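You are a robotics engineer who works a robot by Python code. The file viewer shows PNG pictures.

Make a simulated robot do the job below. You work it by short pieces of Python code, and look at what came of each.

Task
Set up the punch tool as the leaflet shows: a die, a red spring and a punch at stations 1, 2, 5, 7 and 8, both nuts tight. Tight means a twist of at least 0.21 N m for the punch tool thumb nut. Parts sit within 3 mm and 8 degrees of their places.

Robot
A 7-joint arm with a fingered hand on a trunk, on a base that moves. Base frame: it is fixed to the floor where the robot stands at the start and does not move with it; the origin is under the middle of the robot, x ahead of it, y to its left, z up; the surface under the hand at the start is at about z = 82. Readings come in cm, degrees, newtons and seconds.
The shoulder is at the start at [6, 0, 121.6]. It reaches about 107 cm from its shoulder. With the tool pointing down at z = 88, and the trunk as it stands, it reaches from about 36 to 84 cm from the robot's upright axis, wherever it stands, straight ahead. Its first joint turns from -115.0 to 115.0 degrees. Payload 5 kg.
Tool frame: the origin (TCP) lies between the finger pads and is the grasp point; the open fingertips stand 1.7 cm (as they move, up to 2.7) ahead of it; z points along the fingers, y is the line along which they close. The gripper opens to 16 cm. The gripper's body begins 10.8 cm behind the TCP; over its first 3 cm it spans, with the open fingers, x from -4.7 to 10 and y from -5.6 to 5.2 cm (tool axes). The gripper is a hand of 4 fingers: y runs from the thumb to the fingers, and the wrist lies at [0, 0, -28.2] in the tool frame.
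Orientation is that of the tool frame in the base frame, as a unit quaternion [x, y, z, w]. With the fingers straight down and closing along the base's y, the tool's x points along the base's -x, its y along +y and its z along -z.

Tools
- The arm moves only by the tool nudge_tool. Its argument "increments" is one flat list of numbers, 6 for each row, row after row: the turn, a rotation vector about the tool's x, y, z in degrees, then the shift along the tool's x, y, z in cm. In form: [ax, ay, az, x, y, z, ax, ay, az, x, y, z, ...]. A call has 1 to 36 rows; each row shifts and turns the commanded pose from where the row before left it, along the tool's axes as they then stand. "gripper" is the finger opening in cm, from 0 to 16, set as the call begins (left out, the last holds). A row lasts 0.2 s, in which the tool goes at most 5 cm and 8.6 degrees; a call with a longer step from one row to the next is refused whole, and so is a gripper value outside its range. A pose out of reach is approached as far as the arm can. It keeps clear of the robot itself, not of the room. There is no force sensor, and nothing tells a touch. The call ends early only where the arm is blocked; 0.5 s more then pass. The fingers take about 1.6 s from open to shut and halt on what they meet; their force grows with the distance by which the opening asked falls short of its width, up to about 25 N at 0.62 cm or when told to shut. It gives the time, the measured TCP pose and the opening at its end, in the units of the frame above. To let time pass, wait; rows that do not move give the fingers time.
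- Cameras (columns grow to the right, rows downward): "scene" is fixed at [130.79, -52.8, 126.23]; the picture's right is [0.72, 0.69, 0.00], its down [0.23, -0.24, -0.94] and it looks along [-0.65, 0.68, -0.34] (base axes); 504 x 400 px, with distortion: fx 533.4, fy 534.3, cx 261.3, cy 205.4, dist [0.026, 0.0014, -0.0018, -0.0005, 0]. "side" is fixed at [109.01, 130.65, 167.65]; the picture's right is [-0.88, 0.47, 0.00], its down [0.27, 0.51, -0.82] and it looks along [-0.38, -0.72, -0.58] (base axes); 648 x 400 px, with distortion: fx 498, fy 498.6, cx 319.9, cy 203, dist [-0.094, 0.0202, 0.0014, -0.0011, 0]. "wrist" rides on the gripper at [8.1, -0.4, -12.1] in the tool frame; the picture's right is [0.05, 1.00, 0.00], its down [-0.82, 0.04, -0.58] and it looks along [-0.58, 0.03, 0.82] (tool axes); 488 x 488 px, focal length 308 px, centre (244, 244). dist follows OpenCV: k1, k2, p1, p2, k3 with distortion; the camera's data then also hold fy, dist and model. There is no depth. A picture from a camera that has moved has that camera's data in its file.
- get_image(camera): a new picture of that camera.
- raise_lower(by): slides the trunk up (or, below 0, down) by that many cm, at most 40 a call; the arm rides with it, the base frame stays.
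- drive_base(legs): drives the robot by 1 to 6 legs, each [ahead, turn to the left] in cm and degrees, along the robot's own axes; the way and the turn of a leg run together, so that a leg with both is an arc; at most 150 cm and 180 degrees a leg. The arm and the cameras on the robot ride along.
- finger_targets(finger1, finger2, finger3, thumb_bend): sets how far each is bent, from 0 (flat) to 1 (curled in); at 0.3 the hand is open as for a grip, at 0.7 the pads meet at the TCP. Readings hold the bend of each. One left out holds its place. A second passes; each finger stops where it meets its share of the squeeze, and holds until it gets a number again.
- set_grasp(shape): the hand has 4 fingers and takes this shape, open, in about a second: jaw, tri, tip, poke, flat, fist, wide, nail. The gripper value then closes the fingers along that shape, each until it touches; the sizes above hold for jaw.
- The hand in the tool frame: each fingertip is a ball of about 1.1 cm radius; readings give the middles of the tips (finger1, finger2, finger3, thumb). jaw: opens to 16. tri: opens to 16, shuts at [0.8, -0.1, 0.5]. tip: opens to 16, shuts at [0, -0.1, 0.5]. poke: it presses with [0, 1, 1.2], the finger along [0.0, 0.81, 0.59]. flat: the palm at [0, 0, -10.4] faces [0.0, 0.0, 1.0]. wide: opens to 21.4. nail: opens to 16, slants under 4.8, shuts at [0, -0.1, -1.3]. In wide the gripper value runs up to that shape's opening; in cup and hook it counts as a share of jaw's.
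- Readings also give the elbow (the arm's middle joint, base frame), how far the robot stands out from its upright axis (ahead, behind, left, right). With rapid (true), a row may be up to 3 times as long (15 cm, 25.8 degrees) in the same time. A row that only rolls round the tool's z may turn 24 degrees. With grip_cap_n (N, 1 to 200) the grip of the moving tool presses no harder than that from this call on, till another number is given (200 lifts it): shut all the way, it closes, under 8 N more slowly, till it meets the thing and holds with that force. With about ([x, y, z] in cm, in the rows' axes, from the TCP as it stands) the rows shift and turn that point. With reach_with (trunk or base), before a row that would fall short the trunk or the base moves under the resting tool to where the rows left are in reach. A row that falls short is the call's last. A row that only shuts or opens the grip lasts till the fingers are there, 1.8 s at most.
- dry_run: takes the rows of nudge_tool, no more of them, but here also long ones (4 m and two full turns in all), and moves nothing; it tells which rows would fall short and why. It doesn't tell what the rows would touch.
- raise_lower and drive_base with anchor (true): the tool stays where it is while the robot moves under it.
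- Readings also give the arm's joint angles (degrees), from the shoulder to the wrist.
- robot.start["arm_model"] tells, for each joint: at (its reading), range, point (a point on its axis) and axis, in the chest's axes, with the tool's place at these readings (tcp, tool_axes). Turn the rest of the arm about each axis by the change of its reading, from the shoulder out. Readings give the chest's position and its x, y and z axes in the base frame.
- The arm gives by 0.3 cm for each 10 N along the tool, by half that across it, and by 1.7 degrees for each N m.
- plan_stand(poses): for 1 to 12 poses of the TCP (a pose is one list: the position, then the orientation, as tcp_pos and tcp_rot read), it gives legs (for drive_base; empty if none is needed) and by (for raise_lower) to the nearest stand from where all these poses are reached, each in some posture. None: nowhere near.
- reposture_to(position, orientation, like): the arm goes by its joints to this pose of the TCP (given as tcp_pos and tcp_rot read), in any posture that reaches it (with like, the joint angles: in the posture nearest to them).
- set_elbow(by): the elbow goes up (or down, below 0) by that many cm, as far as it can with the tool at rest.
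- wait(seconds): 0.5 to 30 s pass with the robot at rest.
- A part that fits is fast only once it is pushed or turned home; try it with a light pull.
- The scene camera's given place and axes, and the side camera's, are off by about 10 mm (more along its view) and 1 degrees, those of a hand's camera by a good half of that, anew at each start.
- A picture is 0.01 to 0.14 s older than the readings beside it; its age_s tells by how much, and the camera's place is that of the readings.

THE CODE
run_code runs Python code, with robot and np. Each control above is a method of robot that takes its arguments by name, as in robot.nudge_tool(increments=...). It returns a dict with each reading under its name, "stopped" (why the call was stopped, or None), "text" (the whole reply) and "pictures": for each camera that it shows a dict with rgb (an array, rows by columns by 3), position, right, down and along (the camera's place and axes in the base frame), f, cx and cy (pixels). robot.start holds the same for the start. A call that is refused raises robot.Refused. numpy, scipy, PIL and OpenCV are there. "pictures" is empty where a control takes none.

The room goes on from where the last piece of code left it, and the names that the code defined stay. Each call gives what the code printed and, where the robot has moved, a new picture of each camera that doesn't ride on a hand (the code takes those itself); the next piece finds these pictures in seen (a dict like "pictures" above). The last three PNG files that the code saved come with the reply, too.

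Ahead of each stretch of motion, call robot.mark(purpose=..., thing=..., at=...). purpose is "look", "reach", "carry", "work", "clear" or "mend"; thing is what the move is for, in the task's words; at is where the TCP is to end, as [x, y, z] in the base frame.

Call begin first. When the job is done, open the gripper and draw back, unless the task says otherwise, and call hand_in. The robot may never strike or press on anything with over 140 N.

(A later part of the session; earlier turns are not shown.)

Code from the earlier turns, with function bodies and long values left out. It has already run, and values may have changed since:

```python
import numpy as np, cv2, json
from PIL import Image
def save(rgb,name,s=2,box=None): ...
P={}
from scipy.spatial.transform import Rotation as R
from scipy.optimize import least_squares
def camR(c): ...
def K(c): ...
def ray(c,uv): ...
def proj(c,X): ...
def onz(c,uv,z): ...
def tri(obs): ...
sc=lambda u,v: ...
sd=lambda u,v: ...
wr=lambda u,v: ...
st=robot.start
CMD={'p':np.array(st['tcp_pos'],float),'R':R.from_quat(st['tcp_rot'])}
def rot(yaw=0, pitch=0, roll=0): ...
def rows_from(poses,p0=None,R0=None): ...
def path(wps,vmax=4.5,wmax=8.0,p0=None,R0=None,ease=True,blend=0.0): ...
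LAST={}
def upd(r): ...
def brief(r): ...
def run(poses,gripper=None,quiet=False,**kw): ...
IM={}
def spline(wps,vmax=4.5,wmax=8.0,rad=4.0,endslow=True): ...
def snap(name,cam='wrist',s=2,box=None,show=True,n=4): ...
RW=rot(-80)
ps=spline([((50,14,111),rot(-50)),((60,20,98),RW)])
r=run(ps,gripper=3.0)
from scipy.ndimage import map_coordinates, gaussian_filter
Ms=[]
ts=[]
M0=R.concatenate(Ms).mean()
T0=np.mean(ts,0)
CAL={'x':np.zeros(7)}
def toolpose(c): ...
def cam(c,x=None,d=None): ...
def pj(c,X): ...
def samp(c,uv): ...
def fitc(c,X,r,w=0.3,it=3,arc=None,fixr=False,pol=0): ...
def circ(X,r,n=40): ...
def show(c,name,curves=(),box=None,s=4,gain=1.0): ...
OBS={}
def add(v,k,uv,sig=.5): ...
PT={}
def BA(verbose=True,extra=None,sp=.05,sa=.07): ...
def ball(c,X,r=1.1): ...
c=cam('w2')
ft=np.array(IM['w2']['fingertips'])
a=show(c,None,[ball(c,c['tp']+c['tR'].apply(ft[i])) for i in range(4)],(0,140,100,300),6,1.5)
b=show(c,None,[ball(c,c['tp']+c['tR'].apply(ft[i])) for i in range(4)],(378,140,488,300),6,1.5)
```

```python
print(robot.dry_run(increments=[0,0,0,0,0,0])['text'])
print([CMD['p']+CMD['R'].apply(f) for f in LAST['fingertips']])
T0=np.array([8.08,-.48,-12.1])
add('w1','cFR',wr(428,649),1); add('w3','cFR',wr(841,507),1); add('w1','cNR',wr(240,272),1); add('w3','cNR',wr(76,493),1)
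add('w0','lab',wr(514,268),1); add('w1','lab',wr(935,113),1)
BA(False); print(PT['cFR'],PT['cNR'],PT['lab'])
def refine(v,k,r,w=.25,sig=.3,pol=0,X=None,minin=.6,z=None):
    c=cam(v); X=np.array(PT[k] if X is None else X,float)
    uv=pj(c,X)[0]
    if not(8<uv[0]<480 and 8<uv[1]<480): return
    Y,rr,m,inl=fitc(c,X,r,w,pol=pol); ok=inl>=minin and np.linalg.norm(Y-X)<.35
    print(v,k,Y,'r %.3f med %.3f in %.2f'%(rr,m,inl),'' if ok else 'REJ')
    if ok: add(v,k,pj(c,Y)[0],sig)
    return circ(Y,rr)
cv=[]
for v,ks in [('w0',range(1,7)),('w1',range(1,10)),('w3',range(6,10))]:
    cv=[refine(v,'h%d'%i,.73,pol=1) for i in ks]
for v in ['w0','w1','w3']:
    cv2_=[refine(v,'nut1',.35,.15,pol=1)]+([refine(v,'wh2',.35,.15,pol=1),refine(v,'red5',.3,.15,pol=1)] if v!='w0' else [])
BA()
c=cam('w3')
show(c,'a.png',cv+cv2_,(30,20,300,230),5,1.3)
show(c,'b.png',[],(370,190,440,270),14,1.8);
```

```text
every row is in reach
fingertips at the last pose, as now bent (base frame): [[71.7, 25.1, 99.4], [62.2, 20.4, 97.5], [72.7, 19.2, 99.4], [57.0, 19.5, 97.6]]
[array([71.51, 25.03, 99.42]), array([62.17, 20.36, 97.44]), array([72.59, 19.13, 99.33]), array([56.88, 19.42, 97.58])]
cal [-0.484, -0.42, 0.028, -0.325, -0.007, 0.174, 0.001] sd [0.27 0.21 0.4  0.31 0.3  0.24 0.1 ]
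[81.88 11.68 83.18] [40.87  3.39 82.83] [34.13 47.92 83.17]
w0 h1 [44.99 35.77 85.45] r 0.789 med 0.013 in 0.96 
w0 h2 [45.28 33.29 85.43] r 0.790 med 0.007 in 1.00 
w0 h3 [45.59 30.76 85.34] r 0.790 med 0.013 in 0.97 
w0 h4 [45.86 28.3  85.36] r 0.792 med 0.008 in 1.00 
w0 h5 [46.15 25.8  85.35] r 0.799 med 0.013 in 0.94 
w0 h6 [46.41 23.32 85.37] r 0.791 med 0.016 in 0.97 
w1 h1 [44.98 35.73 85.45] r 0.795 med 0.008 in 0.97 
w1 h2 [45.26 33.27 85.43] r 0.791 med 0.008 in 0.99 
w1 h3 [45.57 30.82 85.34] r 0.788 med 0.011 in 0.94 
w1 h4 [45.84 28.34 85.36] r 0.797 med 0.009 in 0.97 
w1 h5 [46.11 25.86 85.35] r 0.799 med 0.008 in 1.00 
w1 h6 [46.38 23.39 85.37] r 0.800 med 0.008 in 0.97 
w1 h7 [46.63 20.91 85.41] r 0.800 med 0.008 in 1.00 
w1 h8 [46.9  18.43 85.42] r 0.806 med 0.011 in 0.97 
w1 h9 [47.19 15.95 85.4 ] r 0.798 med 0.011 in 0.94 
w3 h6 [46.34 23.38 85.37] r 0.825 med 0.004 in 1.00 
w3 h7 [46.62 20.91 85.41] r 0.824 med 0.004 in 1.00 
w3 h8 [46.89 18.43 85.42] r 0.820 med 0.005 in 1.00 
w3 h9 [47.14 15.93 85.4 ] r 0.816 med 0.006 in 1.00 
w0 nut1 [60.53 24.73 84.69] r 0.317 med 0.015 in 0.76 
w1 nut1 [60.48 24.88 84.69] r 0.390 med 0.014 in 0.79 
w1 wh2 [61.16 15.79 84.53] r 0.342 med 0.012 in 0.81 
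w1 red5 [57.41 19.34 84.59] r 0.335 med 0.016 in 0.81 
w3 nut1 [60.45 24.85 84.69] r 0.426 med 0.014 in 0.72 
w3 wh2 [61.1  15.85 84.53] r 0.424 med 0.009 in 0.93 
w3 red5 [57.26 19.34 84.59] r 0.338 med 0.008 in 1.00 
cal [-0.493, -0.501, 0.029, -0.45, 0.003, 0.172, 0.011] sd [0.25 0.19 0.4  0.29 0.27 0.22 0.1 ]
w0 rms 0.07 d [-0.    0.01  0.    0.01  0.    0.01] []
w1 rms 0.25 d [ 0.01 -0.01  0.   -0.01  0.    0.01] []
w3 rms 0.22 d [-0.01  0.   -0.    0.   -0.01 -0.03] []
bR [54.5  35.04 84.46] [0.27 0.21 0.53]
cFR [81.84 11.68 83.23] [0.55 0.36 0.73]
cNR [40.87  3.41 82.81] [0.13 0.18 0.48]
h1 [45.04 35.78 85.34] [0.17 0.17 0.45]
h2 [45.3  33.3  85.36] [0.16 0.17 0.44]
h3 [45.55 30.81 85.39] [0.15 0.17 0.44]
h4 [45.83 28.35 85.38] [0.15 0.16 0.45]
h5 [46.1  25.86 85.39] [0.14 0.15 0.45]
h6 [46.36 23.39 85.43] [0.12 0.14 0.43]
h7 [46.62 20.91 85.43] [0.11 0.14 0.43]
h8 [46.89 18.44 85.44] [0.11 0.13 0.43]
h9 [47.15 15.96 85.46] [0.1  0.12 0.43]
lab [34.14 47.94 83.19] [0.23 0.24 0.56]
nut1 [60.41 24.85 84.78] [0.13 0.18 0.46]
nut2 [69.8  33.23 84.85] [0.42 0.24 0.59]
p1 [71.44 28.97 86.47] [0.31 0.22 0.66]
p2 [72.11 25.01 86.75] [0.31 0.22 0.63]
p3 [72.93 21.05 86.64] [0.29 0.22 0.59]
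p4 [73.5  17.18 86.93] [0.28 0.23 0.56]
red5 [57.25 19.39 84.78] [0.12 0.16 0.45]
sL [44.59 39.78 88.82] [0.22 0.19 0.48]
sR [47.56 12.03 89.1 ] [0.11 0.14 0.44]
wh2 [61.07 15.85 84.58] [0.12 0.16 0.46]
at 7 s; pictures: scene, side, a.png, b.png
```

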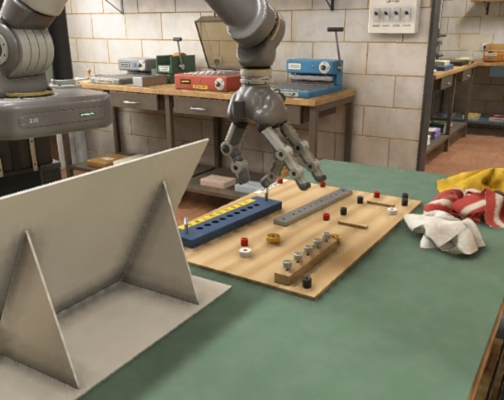

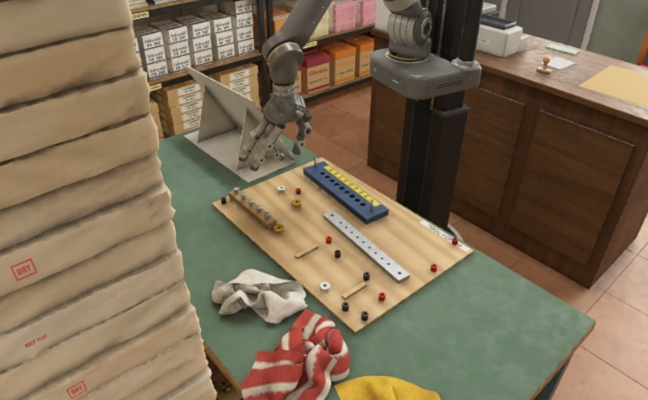

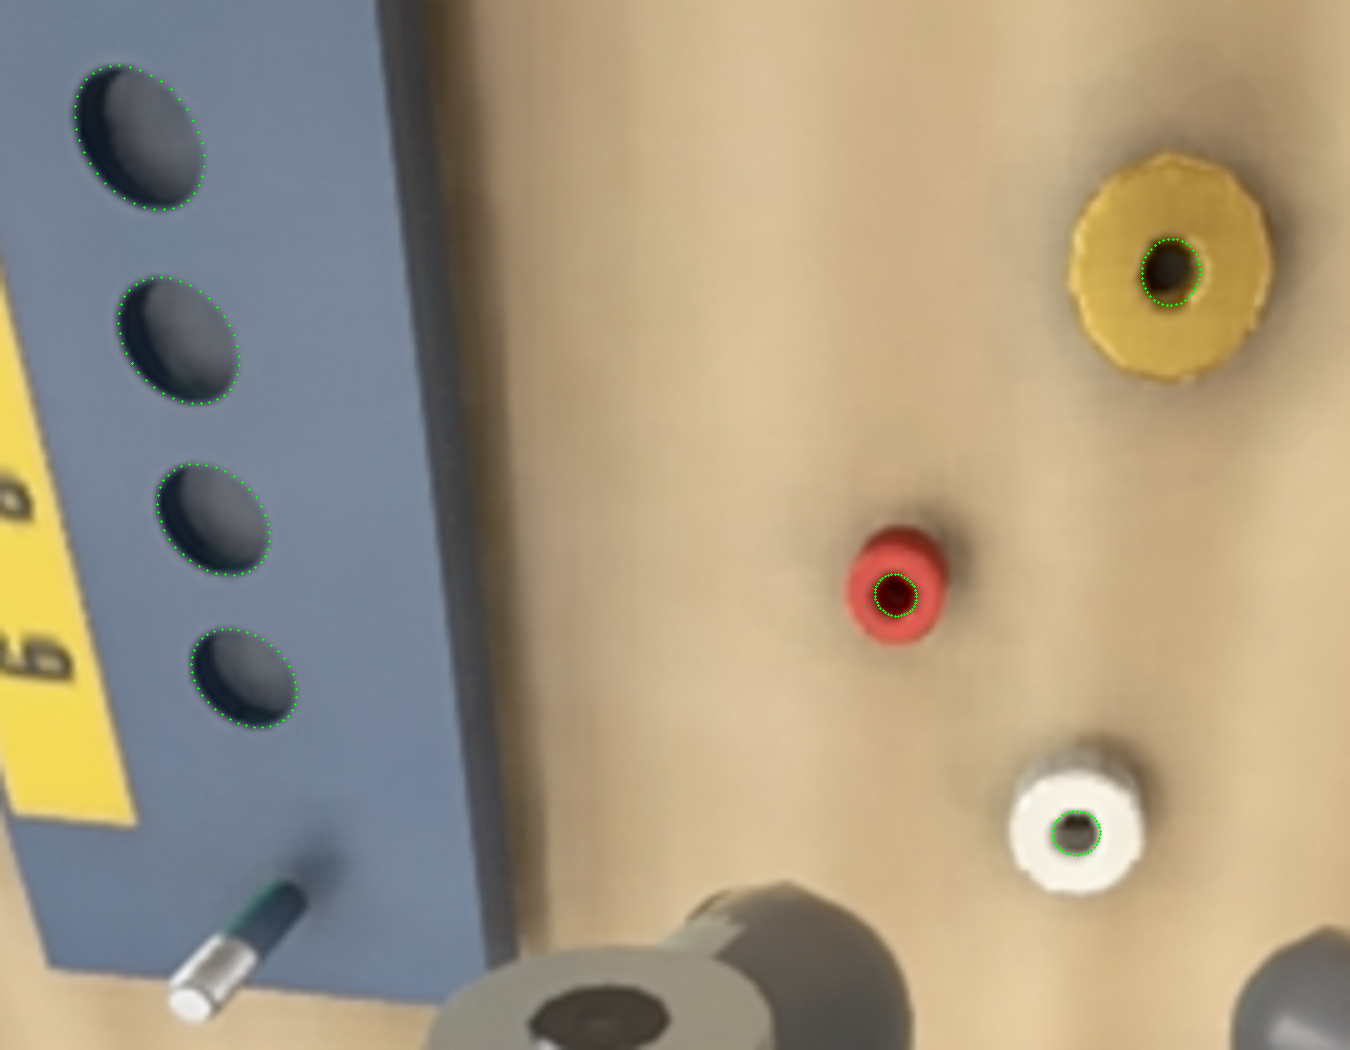

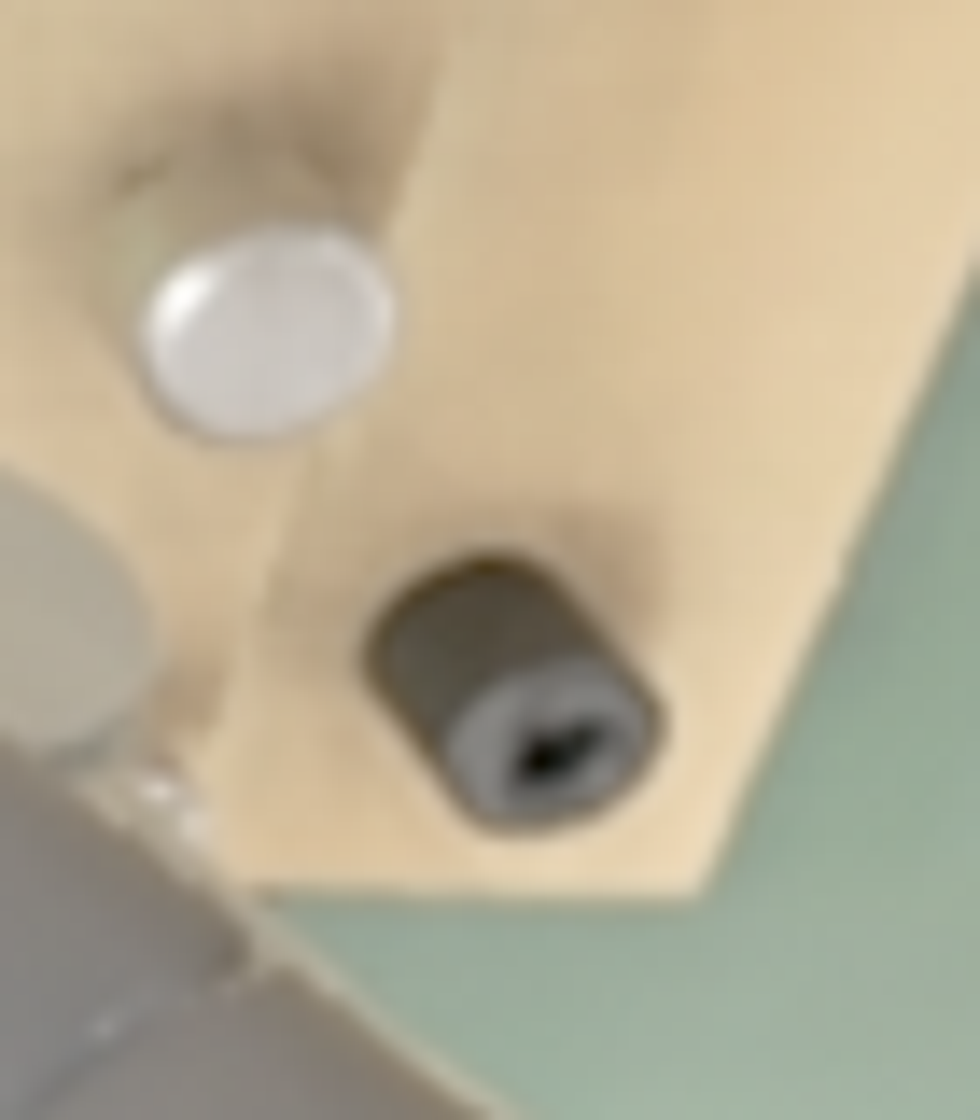

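```python
def sil(c,top,h,r,ax=(0,0,1),n=48,which='all'):
    """outline points of a cylinder (top centre, height, radius, axis up) and outward directions"""
    ax=np.array(ax,float); ax/=np.linalg.norm(ax); top=np.array(top,float)
    d=c['position']-top; u=d-ax*(d@ax); L=np.linalg.norm(u); u/=L; v=np.cross(ax,u)
    a0=np.arccos(min(r/L,1.)) if L>r*1.02 else 0.2
    t1=np.linspace(a0,2*np.pi-a0,n//2); t2=np.linspace(-a0,a0,n//2); hs=np.linspace(.12,.88,n//6)
    D=lambda t:np.outer(np.cos(t),u)+np.outer(np.sin(t),v)
    X=[top+r*D(t1),top-ax*h+r*D(t2)]+[top-np.outer(hs,ax)*h+r*D(np.array([t])) for t in (a0,-a0)]
    N=[D(t1),D(t2)]+[np.repeat(D(np.array([t])),len(hs),0) for t in (a0,-a0)]
    T=[np.cross(ax,N[0]),np.cross(ax,N[1])]+[np.repeat(ax[None],len(hs),0)]*2
    return np.vstack(X),np.vstack(N),np.vstack(T)
def ring(top,r,ax=(0,0,1),n=32):
    ax=np.array(ax,float); ax/=np.linalg.norm(ax); u=np.cross([0,1,0],ax); u/=np.linalg.norm(u); v=np.cross(ax,u); t=np.linspace(0,2*np.pi,n,endpoint=False)
    N=np.outer(np.cos(t),u)+np.outer(np.sin(t),v); return np.array(top)+r*N,N,np.cross(ax,N)
def efit(c,model,q0,prior,ws=(5,3,2,1.5),feat=None,mask=None,gmin=6):
    """fit model(q)->(points,outward,tangent) to picture edges. feat maps rgb to a value that rises outward"""
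    q=np.array(q0,float); q0=q.copy(); prior=np.array(prior,float)
    for w in ws:
        X,N,T=model(q); uv=pj(c,X); t=pj(c,X+.01*T)-uv; t/=np.linalg.norm(t,axis=1)[:,None]; nn=np.c_[t[:,1],-t[:,0]]
        nn*=np.sign(((pj(c,X+.01*N)-uv)*nn).sum(1))[:,None]
        ss=np.linspace(-w,w,int(w*16)+1); v=samp(c,uv[:,None]+nn[:,None]*ss[None,:,None])
        g=np.linalg.norm(np.gradient(v,ss,axis=1),axis=2) if feat is None else np.gradient(feat(v),ss,axis=1)
        j=np.argmax(g,1); gm=g[np.arange(len(j)),j]; e=uv+nn*ss[j][:,None]
        ok=(j>0)&(j<len(ss)-1)&(gm>gmin)&(uv.min(1)>3)&(uv.max(1)<484)
        if mask is not None: ok&=mask(uv,X,N)
        wt=np.sqrt(np.clip(gm/np.percentile(gm[ok],70),0,1)) if ok.any() else gm*0
        f=lambda p:np.r_[(wt*((pj(c,model(p)[0])-e)*nn).sum(1))[ok]/.3,(p-q0)/prior]
        s=least_squares(f,q,loss='soft_l1'); q=s.x
    res=((pj(c,model(q)[0])-e)*nn).sum(1)[ok]
    return q,dict(med=round(float(np.median(np.abs(res))),2) if ok.any() else 9,n=int(ok.sum()),of=len(ok),sd=np.sqrt(np.diag(np.linalg.inv(s.jac.T@s.jac))))
lum=lambda v:v.mean(-1)
ZB=83.1
c=cam('w3'); X0=onz(c,(370+555/14,190+750/14),85)
m=lambda q:sil(c,[q[0],q[1],ZB+q[2]],q[2],q[3])
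q,i=efit(c,m,[X0[0],X0[1],1.9,.75],[1,1,1,.3],feat=lum); print('die',q,i)
show(c,'a.png',[m(q)[0]],(370,190,440,270),10,1.8)
DIE=q
nred=lambda v:(v[...,1]-v[...,0]*.6)
q2,i=efit(c,m,[57.25,19.39,1.65,.75],[1,1,1,.3],feat=nred); print('red',q2,i)
q3,i=efit(c,m,[61.07,15.85,1.4,1.1],[1,1,1,.3]); print('white',q3,i)
q4,i=efit(c,m,[60.41,24.85,1.5,1.5],[1,1,1,.3]); print('nut',q4,i)
show(c,'b.png',[m(q2)[0],m(q3)[0],m(q4)[0]],(190,40,300,210),6,1.0);
```

```text
die [78.82 13.41  1.51  0.77] {'med': 0.06, 'n': 64, 'of': 64, 'sd': array([0.01, 0.01, 0.03, 0.01])}
red [57.24 19.27  1.31  0.79] {'med': 0.11, 'n': 64, 'of': 64, 'sd': array([0.  , 0.01, 0.06, 0.01])}
white [61.24 15.2  -0.04  1.26] {'med': 0.05, 'n': 64, 'of': 64, 'sd': array([0.01, 0.01, 0.05, 0.01])}
nut [60.59 24.68 -0.63  1.56] {'med': 0.13, 'n': 63, 'of': 64, 'sd': array([0.01, 0.02, 0.21, 0.01])}
at 7 s; pictures: a.png, b.png
```

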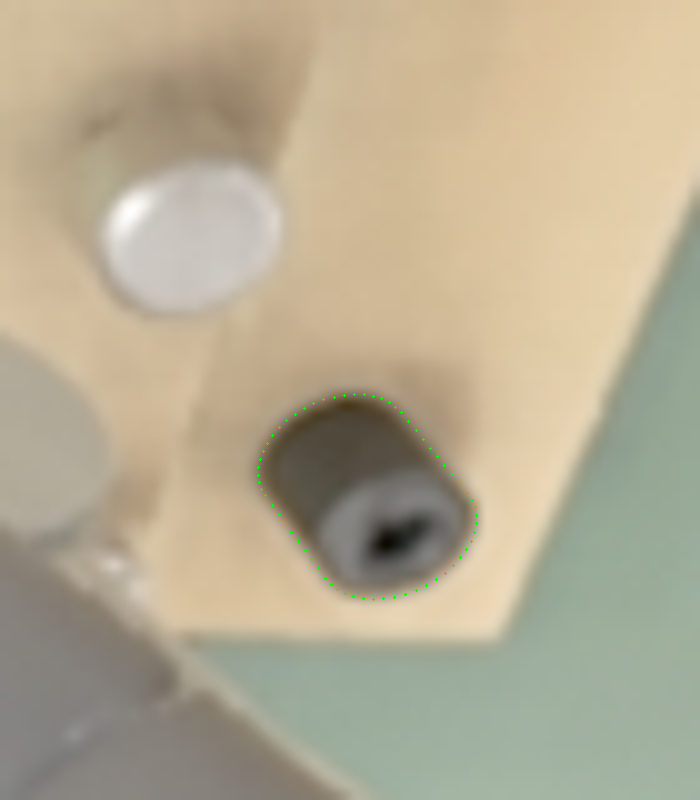

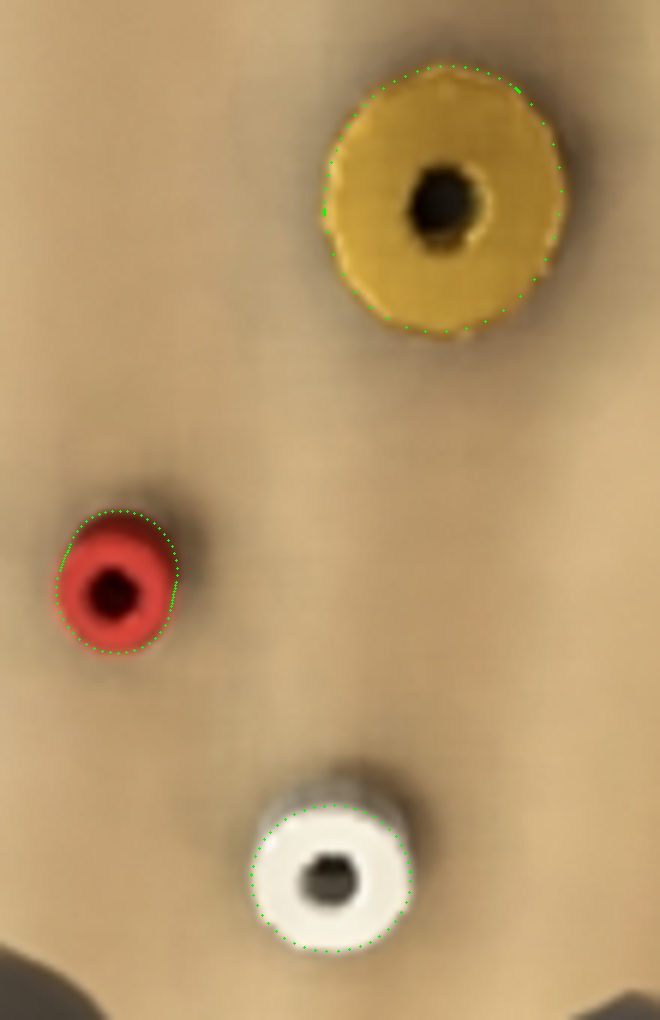

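```python
Rg=rot(-20)
tgt=np.array([DIE[0],DIE[1],89.3])-Rg.apply([0,-.3,0])
ps=spline([(tgt+[-2,.6,3.5],rot(-25)),(tgt,Rg)]); print(len(ps))
r=run(ps); print(r['fingertips'],CMD['p'])
c=snap('w4'); print(toolpose(c)[0])
```

```text
10
t 9.8 tcp [79.07, 13.6, 89.4] rpy [  0.11   0.02 -20.04] w 3.01 stopped None J [-6.8, 69.1, 9.0, 48.2, -30.0, 74.6, -76.7]
[[3.01, 12.55, -1.51], [0.04, 2.47, 0.58], [-3.05, 12.51, -1.55], [-0.01, -2.76, 0.44]] [78.92 13.69 89.3 ]
[79.08 13.62 89.47]
at 10 s; pictures: scene, side, w4.png
```

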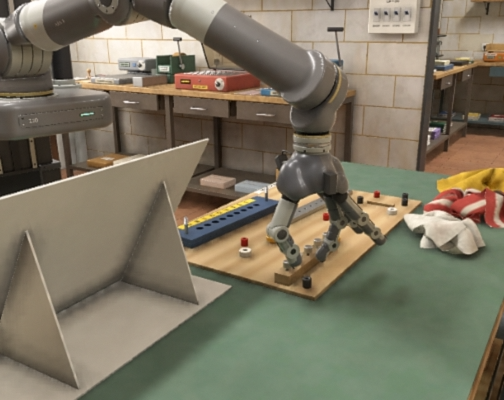

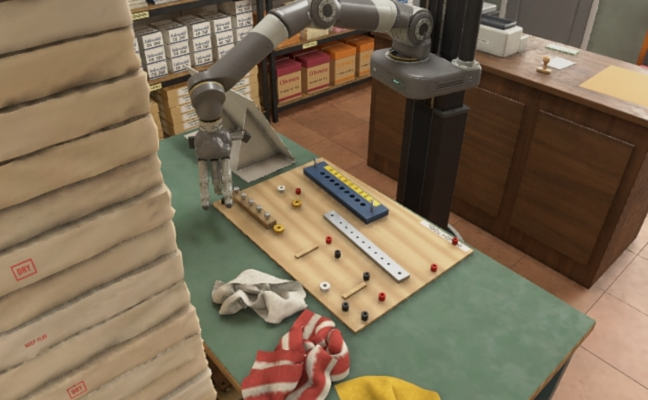

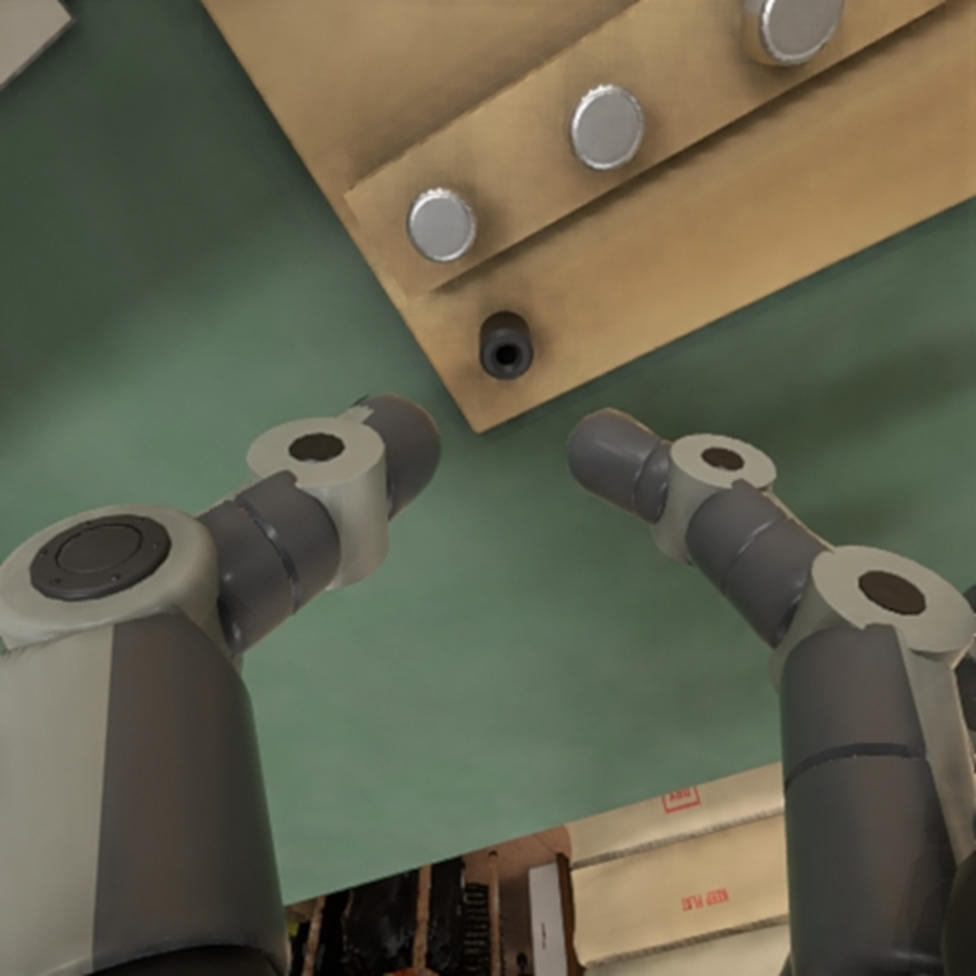

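```python
c=cam('w4')
for k,p in dict(p4=(607,127),p5=(441,226),die5=(507,354),cFR=(481,432)).items(): add('w4',k,wr(*p),.7)
add('w3','die5',(370+555/14-.5,190+745/14-.5),.7); add('w1','p5',wr(432,629),1)
BA(False)
for v,ks in [('w3',[1,2,3,4]),('w4',[4,5])]:
    cv=[refine(v,'p%d'%i,.8,.2,sig=.4) for i in ks]
cv.append(refine('w4','die5',.28,.12,pol=1))
BA()
c=cam('w4'); q,i=efit(c,m,[PT['die5'][0],PT['die5'][1],1.6,.75],[1,1,1,.3],feat=lum); print('die',q,i)
ft=np.array(IM['w4']['fingertips'])
show(c,'a.png',cv+[m(q)[0]]+[ball(c,c['tp']+c['tR'].apply(ft[i])) for i in (1,3)],(160,30,340,260),5,1.4);
```

```text
cal [-0.399, -0.644, 0.058, -0.586, 0.01, -0.016, 0.009] sd [0.12 0.14 0.4  0.2  0.23 0.14 0.1 ]
w3 p1 [71.34 29.09 86.5 ] r 0.766 med 0.015 in 0.78 
w3 p2 [72.   25.15 86.76] r 0.766 med 0.016 in 0.78 
w3 p3 [72.85 21.17 86.63] r 0.746 med 0.016 in 0.93 
w3 p4 [73.52 17.29 86.87] r 0.721 med 0.023 in 0.78 
w4 p4 [73.49 17.29 86.87] r 0.731 med 0.009 in 0.82 
w4 p5 [74.28 13.41 86.88] r 0.727 med 0.015 in 0.85 
w4 die5 [78.46 13.78 84.94] r 0.303 med 0.004 in 0.82 
cal [-0.42, -0.652, 0.055, -0.577, 0.018, -0.01, 0.006] sd [0.11 0.14 0.4  0.2  0.22 0.14 0.1 ]
w0 rms 0.09 d [-0.02 -0.    0.   -0.    0.01 -0.  ] []
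w1 rms 0.28 d [ 0.02  0.01  0.01  0.01 -0.01  0.02] []
w3 rms 0.20 d [-0.01  0.   -0.01  0.   -0.   -0.02] []
w4 rms 0.05 d [ 0.   -0.01  0.   -0.    0.   -0.  ] []
bR [54.36 35.09 84.51] [0.24 0.12 0.53]
cFR [81.42 12.08 83.62] [0.26 0.16 0.6 ]
cNR [40.86  3.44 82.76] [0.13 0.17 0.46]
die5 [78.51 13.75 84.87] [0.16 0.13 0.53]
h1 [44.91 35.8  85.38] [0.12 0.1  0.44]
h2 [45.18 33.32 85.4 ] [0.12 0.09 0.44]
h3 [45.44 30.84 85.41] [0.12 0.09 0.44]
h4 [45.73 28.38 85.39] [0.12 0.09 0.44]
h5 [46.01 25.9  85.39] [0.11 0.09 0.44]
h6 [46.28 23.42 85.41] [0.1  0.08 0.41]
h7 [46.55 20.95 85.42] [0.1  0.08 0.41]
h8 [46.82 18.48 85.42] [0.09 0.08 0.41]
h9 [47.09 16.01 85.43] [0.09 0.08 0.41]
lab [33.97 47.9  83.3 ] [0.16 0.2  0.55]
nut1 [60.31 24.93 84.79] [0.1  0.07 0.44]
nut2 [69.63 33.33 84.89] [0.4  0.13 0.58]
p1 [71.33 29.07 86.5 ] [0.27 0.09 0.64]
p2 [71.97 25.13 86.79] [0.26 0.09 0.61]
p3 [72.82 21.16 86.67] [0.25 0.12 0.58]
p4 [73.51 17.28 86.87] [0.08 0.1  0.45]
p5 [74.29 13.39 86.87] [0.11 0.14 0.56]
red5 [57.16 19.46 84.78] [0.1  0.07 0.43]
sL [44.44 39.79 88.87] [0.16 0.13 0.48]
sR [47.5  12.07 89.07] [0.1  0.11 0.42]
wh2 [60.99 15.94 84.58] [0.1  0.08 0.44]
die [78.62 13.73  1.52  0.79] {'med': 0.08, 'n': 64, 'of': 64, 'sd': array([0.01, 0.  , 0.03, 0.01])}
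at 10 s; pictures: a.png
```

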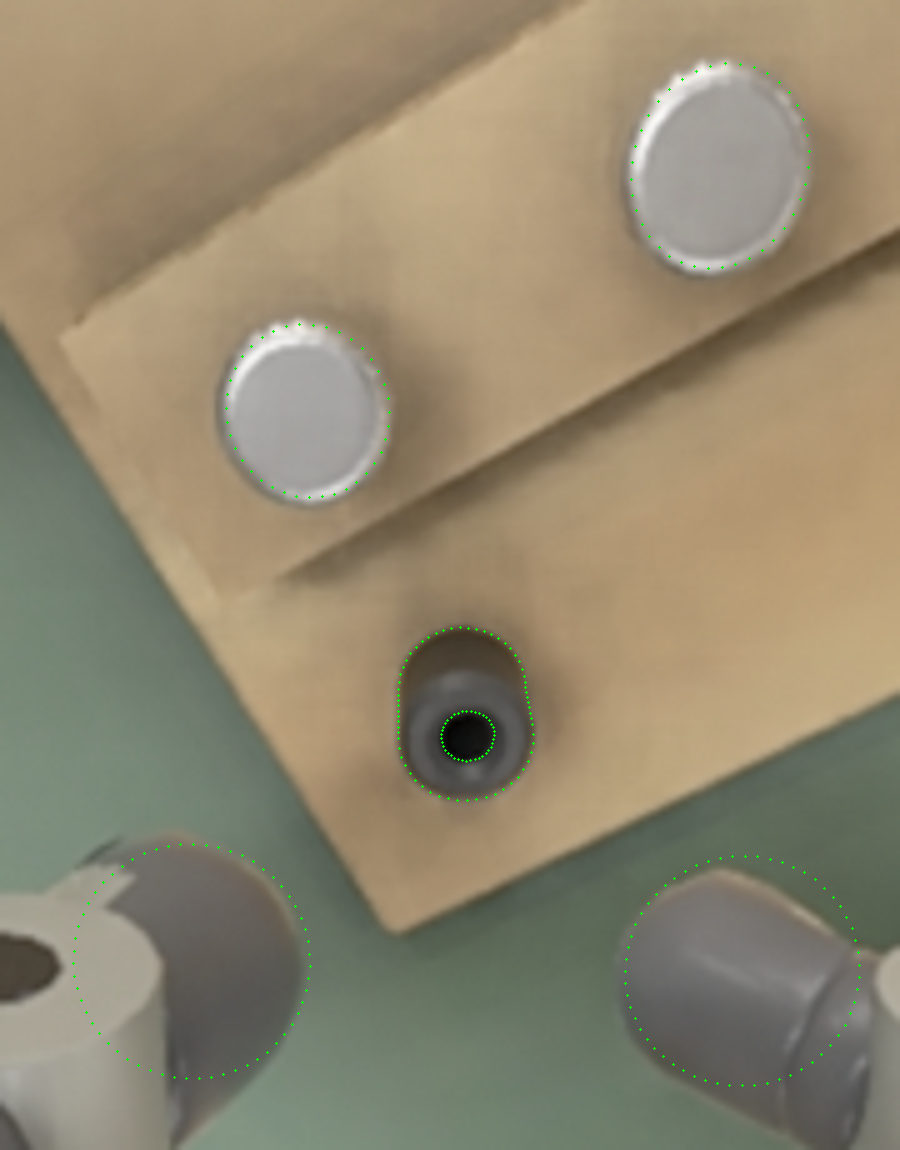

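```python
def pnp(c,obs):
    X=np.array([o[0] for o in obs]); U=np.array([o[1] for o in obs])
    def mk(q):
        Rm=(R.from_rotvec(q[3:],degrees=True)*R.from_matrix(camR(c).T)).as_matrix(); d=dict(c); d.update(position=c['position']+q[:3],right=Rm[:,0],down=Rm[:,1],along=Rm[:,2]); return d
    s=least_squares(lambda q:np.r_[(proj(mk(q),X)-U).ravel()/.4,q/np.array([1.5,1.5,1.5,1,1,1])],np.zeros(6),loss='soft_l1'); d=mk(s.x)
    print('pnp',s.x,np.round(proj(d,X)-U,1).tolist()); return d
SCN=pnp(P['scene'],[(PT[k],sc(*p)) for k,p in dict(h1=(424,219),h2=(401,230),h3=(375,241),h4=(348,252),h5=(320,264),h6=(291,275),h7=(261,287),h8=(230,300),h9=(199,313),sL=(465,147),sR=(142,270),bR=(535,274),p1=(706,334),p2=(670,359),p3=(632,386),p4=(592,415),p5=(549,446),die5=(627,513),wh2=(381,402),nut1=(494,343),red5=(377,355)).items()])
s4=snap('s4','scene',show=False,n=8)
def withim(c,im): d=dict(c); d['rgb']=im['rgb']; return d
c=cam('w4'); a=show(withim(SCN,s4),None,[ball(SCN,c['tp']+c['tR'].apply(f)) for f in IM['w4']['fingertips']]+[sil(SCN,[78.6,13.73,84.7],1.6,.75)[0]],(270,215,400,300),9,1.3)
c=cam('w3'); b=show(withim(SCN,IM['s3']),None,[ball(SCN,c['tp']+c['tR'].apply(f)) for f in IM['w3']['fingertips']],(210,150,340,210),9,1.3)
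Image.fromarray(np.vstack([a,b])).save('a.png')
```

```text
pnp [ 0.44  0.57  0.29  0.3   1.27 -0.08] [[0.5, -0.0], [-0.1, -0.1], [-0.2, -0.2], [-0.1, -0.0], [-0.1, -0.1], [-0.0, 0.1], [0.1, 0.2], [0.2, 0.2], [0.1, 0.2], [-0.1, 0.3], [0.2, 0.1], [-0.0, -0.9], [0.6, 1.4], [0.1, 0.1], [0.2, 1.0], [-0.2, -0.1], [-0.1, -0.0], [0.0, -0.2], [-0.2, -1.2], [-0.5, -0.8], [-0.1, -0.2]]
at 10 s; pictures: a.png
```

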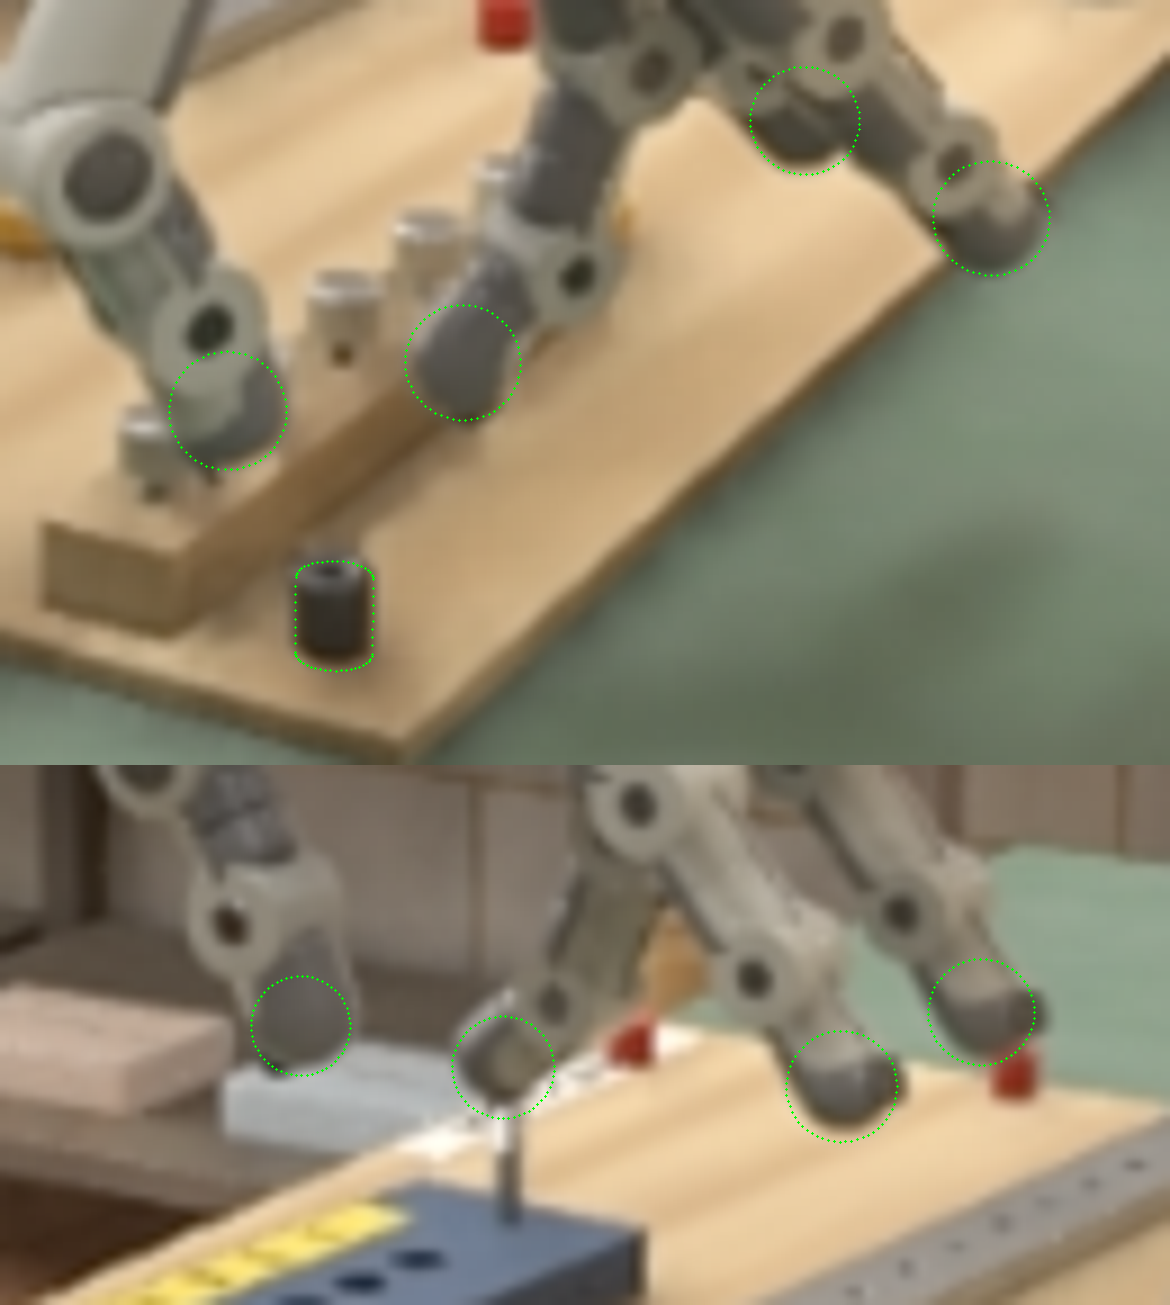

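```python
ZB=83.2
def line(tgt,Rt=None,vmax=3.0,vend=.5,k=.6):
    """straight move that slows towards its end"""
    Rt=CMD['R'] if Rt is None else Rt; p=CMD['p']; tgt=np.array(tgt,float); L=np.linalg.norm(tgt-p); rv=(CMD['R'].inv()*Rt).as_rotvec()
    s=[0.]
    while s[-1]<L-1e-6: s.append(s[-1]+min(vmax,vend+k*s[-1]))
    s=np.array(s)/max(s[-1],1e-9) if L>1e-6 else np.array([0,1.])
    u=(1-s[::-1])[1:]
    return [(p+(tgt-p)*a,CMD['R']*R.from_rotvec(rv*a)) for a in u]
def incam(c,X): return c['tR'].inv().apply(np.array(X)-c['tp'])
c=cam('w4'); q,i=efit(c,m,[78.6,13.73,1.6,.77],[1,1,.05,.3],feat=lum); print(q,i)
want=np.array([q[0],q[1],85.1])-Rg.apply([0,-.12,0])
r=run(line(CMD['p']+want-c['tp']))
c=cam(snap('w5',show=False)); print(want,c['tp'],r['fingertips'])
q,i=efit(c,m,q,[1,1,.3,.3],feat=lum); print(q,i,incam(c,[q[0],q[1],84.8]))
def tips(c,ft=None): return [ball(c,c['tp']+c['tR'].apply(f)) for f in np.array(LAST['fingertips'] if ft is None else ft)[[1,3]]]
show(c,'a.png',[m(q)[0]]+tips(c),(170,170,340,280),6,1.6);
s=snap('s5','scene',9,(260,230,370,310),n=6)
```

```text
[78.58 13.74  1.52  0.78] {'med': 0.12, 'n': 64, 'of': 64, 'sd': array([0.01, 0.  , 0.03, 0.  ])}
t 10.9 tcp [78.55, 13.86, 85.01] rpy [  0.13  -0.09 -20.04] w 3.01 stopped None J [-6.9, 72.1, 9.1, 49.1, -29.1, 69.6, -74.3]
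[78.62 13.85 85.1 ] [78.59 13.86 85.05] [[3.01, 12.55, -1.51], [0.04, 2.47, 0.58], [-3.05, 12.51, -1.55], [-0.01, -2.76, 0.44]]
[78.7  13.69  1.54  0.79] {'med': 0.11, 'n': 64, 'of': 64, 'sd': array([0.01, 0.  , 0.02, 0.  ])} [-0.16 -0.13  0.25]
at 11 s; pictures: scene, side, a.png, s5.png
```

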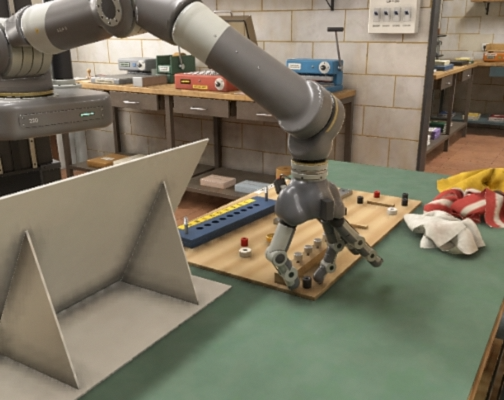

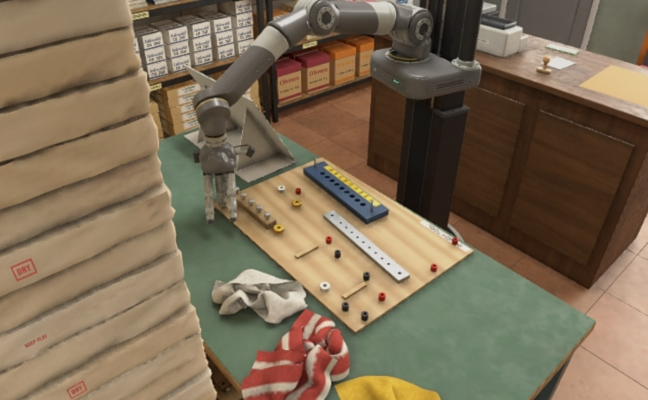

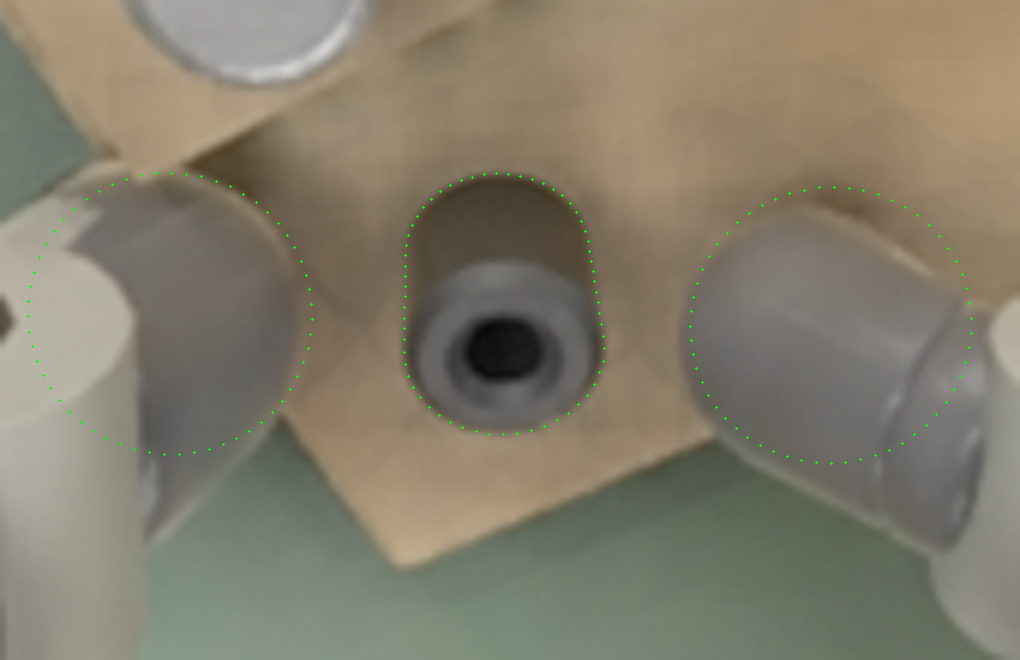

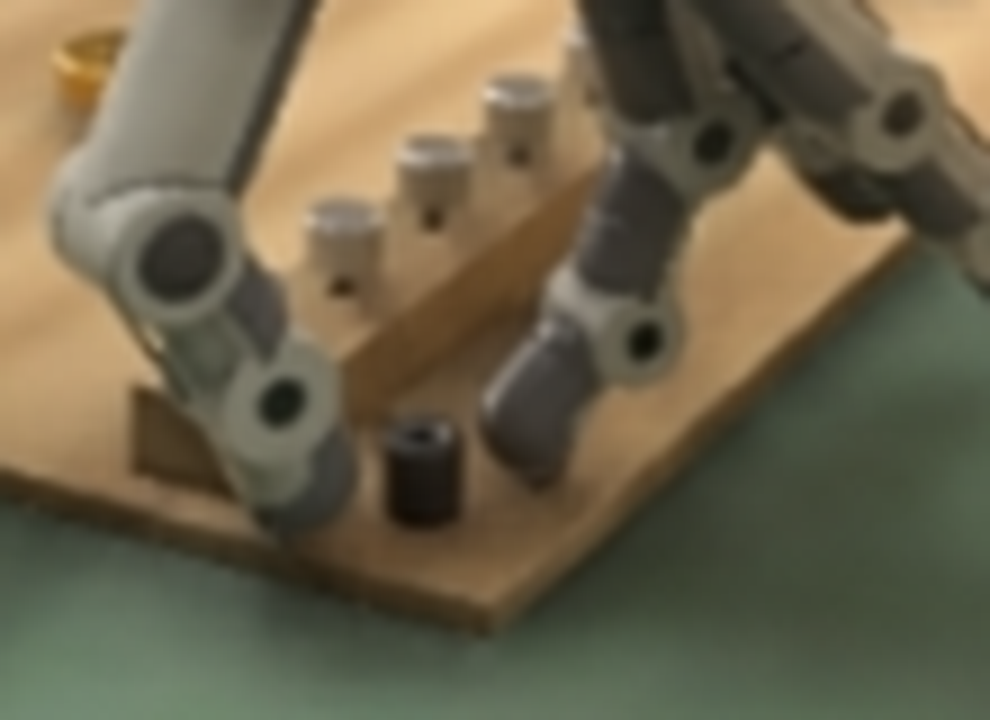

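```python
def grip(w,cap=None,n=1):
    kw={} if cap is None else {'grip_cap_n':cap}
    return run([(CMD['p'].copy(),CMD['R'])]*n,gripper=w,**kw)
r=grip(0,7); print(r['fingertips'],r['bend'])
c=cam(snap('w6',show=False)); print(c['tp'])
q,i=efit(c,m,q,[1,1,.3,.3],feat=lum); print(q,i,incam(c,[q[0],q[1],84.8]))
show(c,'a.png',[m(q)[0]]+tips(c),(170,170,340,280),6,1.6);
s=snap('s6','scene',9,(260,230,370,310),n=6)
```

```text
t 12.2 tcp [78.55, 13.85, 85.02] rpy [  0.13  -0.09 -20.04] w 1.24 stopped None J [-6.9, 72.1, 9.2, 49.2, -29.1, 69.6, -74.3]
[[3.01, 12.1, -1.17], [0.05, 1.65, 0.64], [-3.0, 12.15, -1.19], [-0.04, -1.8, 0.49]] [0.05, 0.67, 0.05, 0.67]
[78.59 13.87 85.06]
[78.63 13.68  1.72  0.73] {'med': 0.2, 'n': 50, 'of': 64, 'sd': array([0.01, 0.01, 0.03, 0.01])} [-0.1  -0.16  0.25]
at 12 s; pictures: scene, side, a.png, s6.png
```

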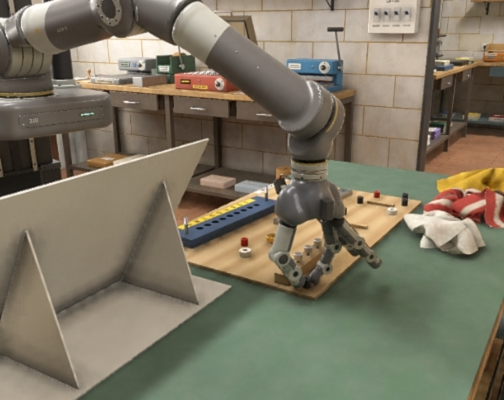

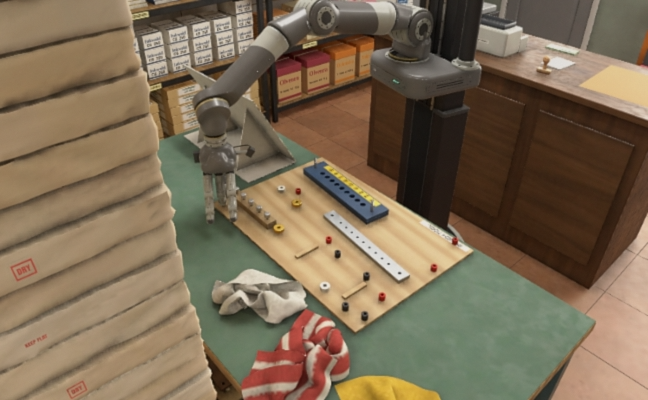

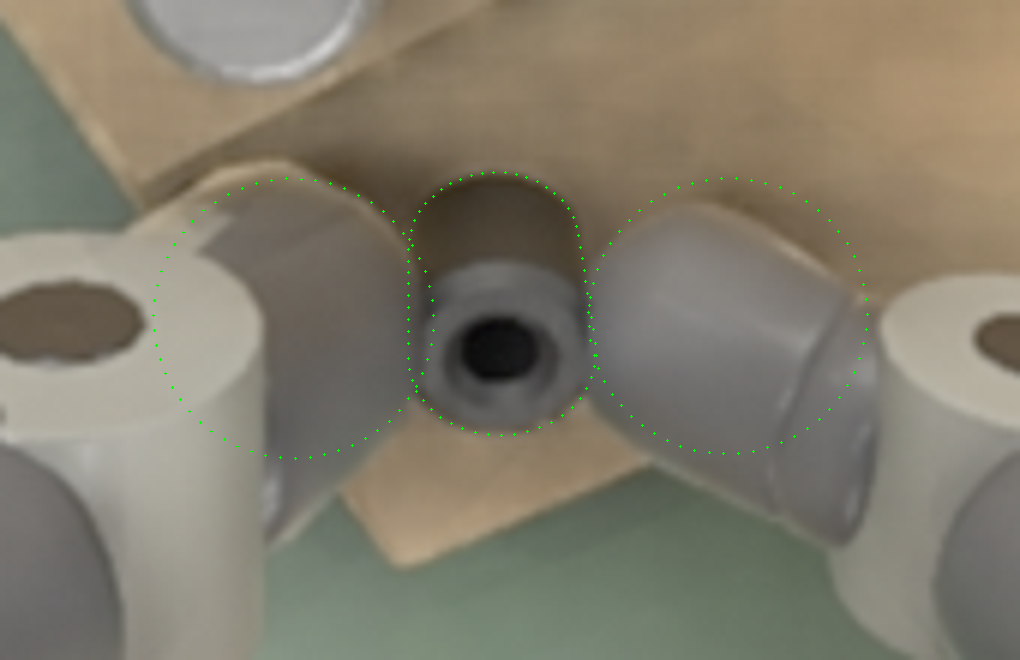

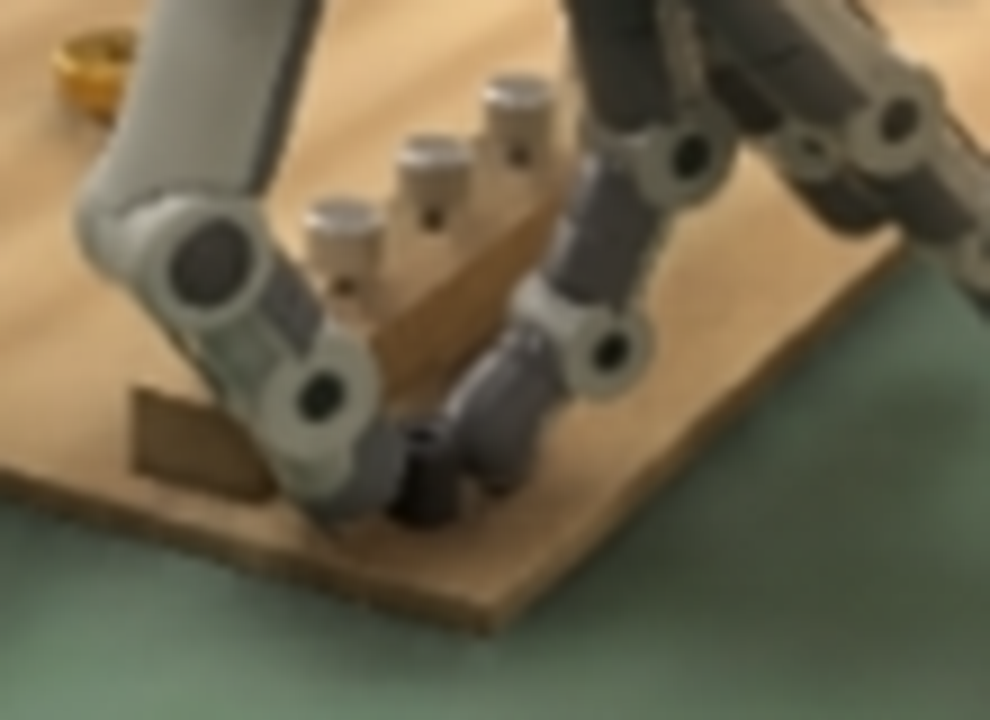

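```python
hrow=PT['h9']-PT['h1']; YAW=np.degrees(np.arctan2(hrow[1],hrow[0])); RP=rot(YAW); print(YAW)
HELD=np.array([-.12,-.16,.25])   # top of the die in the tool frame
ZT=85.42
tgt=np.array([*PT['h8'][:2],ZT+1.6+0.9])-RP.apply(HELD)
robot.mark(purpose='carry',thing='die',at=[float(tgt[0]),float(tgt[1]),86.8])
p=CMD['p']
ps=path([(p+[0,0,.8],Rg),(p+[0,0,2.2],Rg)])
def chain(ps,f,*a,**k):
    sv=dict(CMD); CMD['p'],CMD['R']=ps[-1]
    try: return ps+f(*a,**k)
    finally: CMD.update(sv)
ps=chain(ps,spline,[(p+[0,0,6.5],Rg),(tgt+[5,0,3.5],RP),(tgt,RP)],rad=3); print(len(ps))
r=run(ps); print(r['fingertips'],CMD['p'])
c=cam(snap('w7')); print(c['tp'])
```

```text
-83.70155082208004
14
t 15.5 tcp [46.99, 18.52, 87.95] rpy [  0.08  -0.09 -83.51] w 1.25 stopped None J [-26.9, 35.7, -2.6, 121.1, -3.5, 26.9, 8.3]
[[2.99, 9.51, 0.49], [0.05, 1.65, 0.64], [-3.01, 9.45, 0.55], [-0.04, -1.8, 0.49]] [46.97 18.61 88.17]
[47.02 18.57 88.15]
at 16 s; pictures: scene, side, w7.png
```

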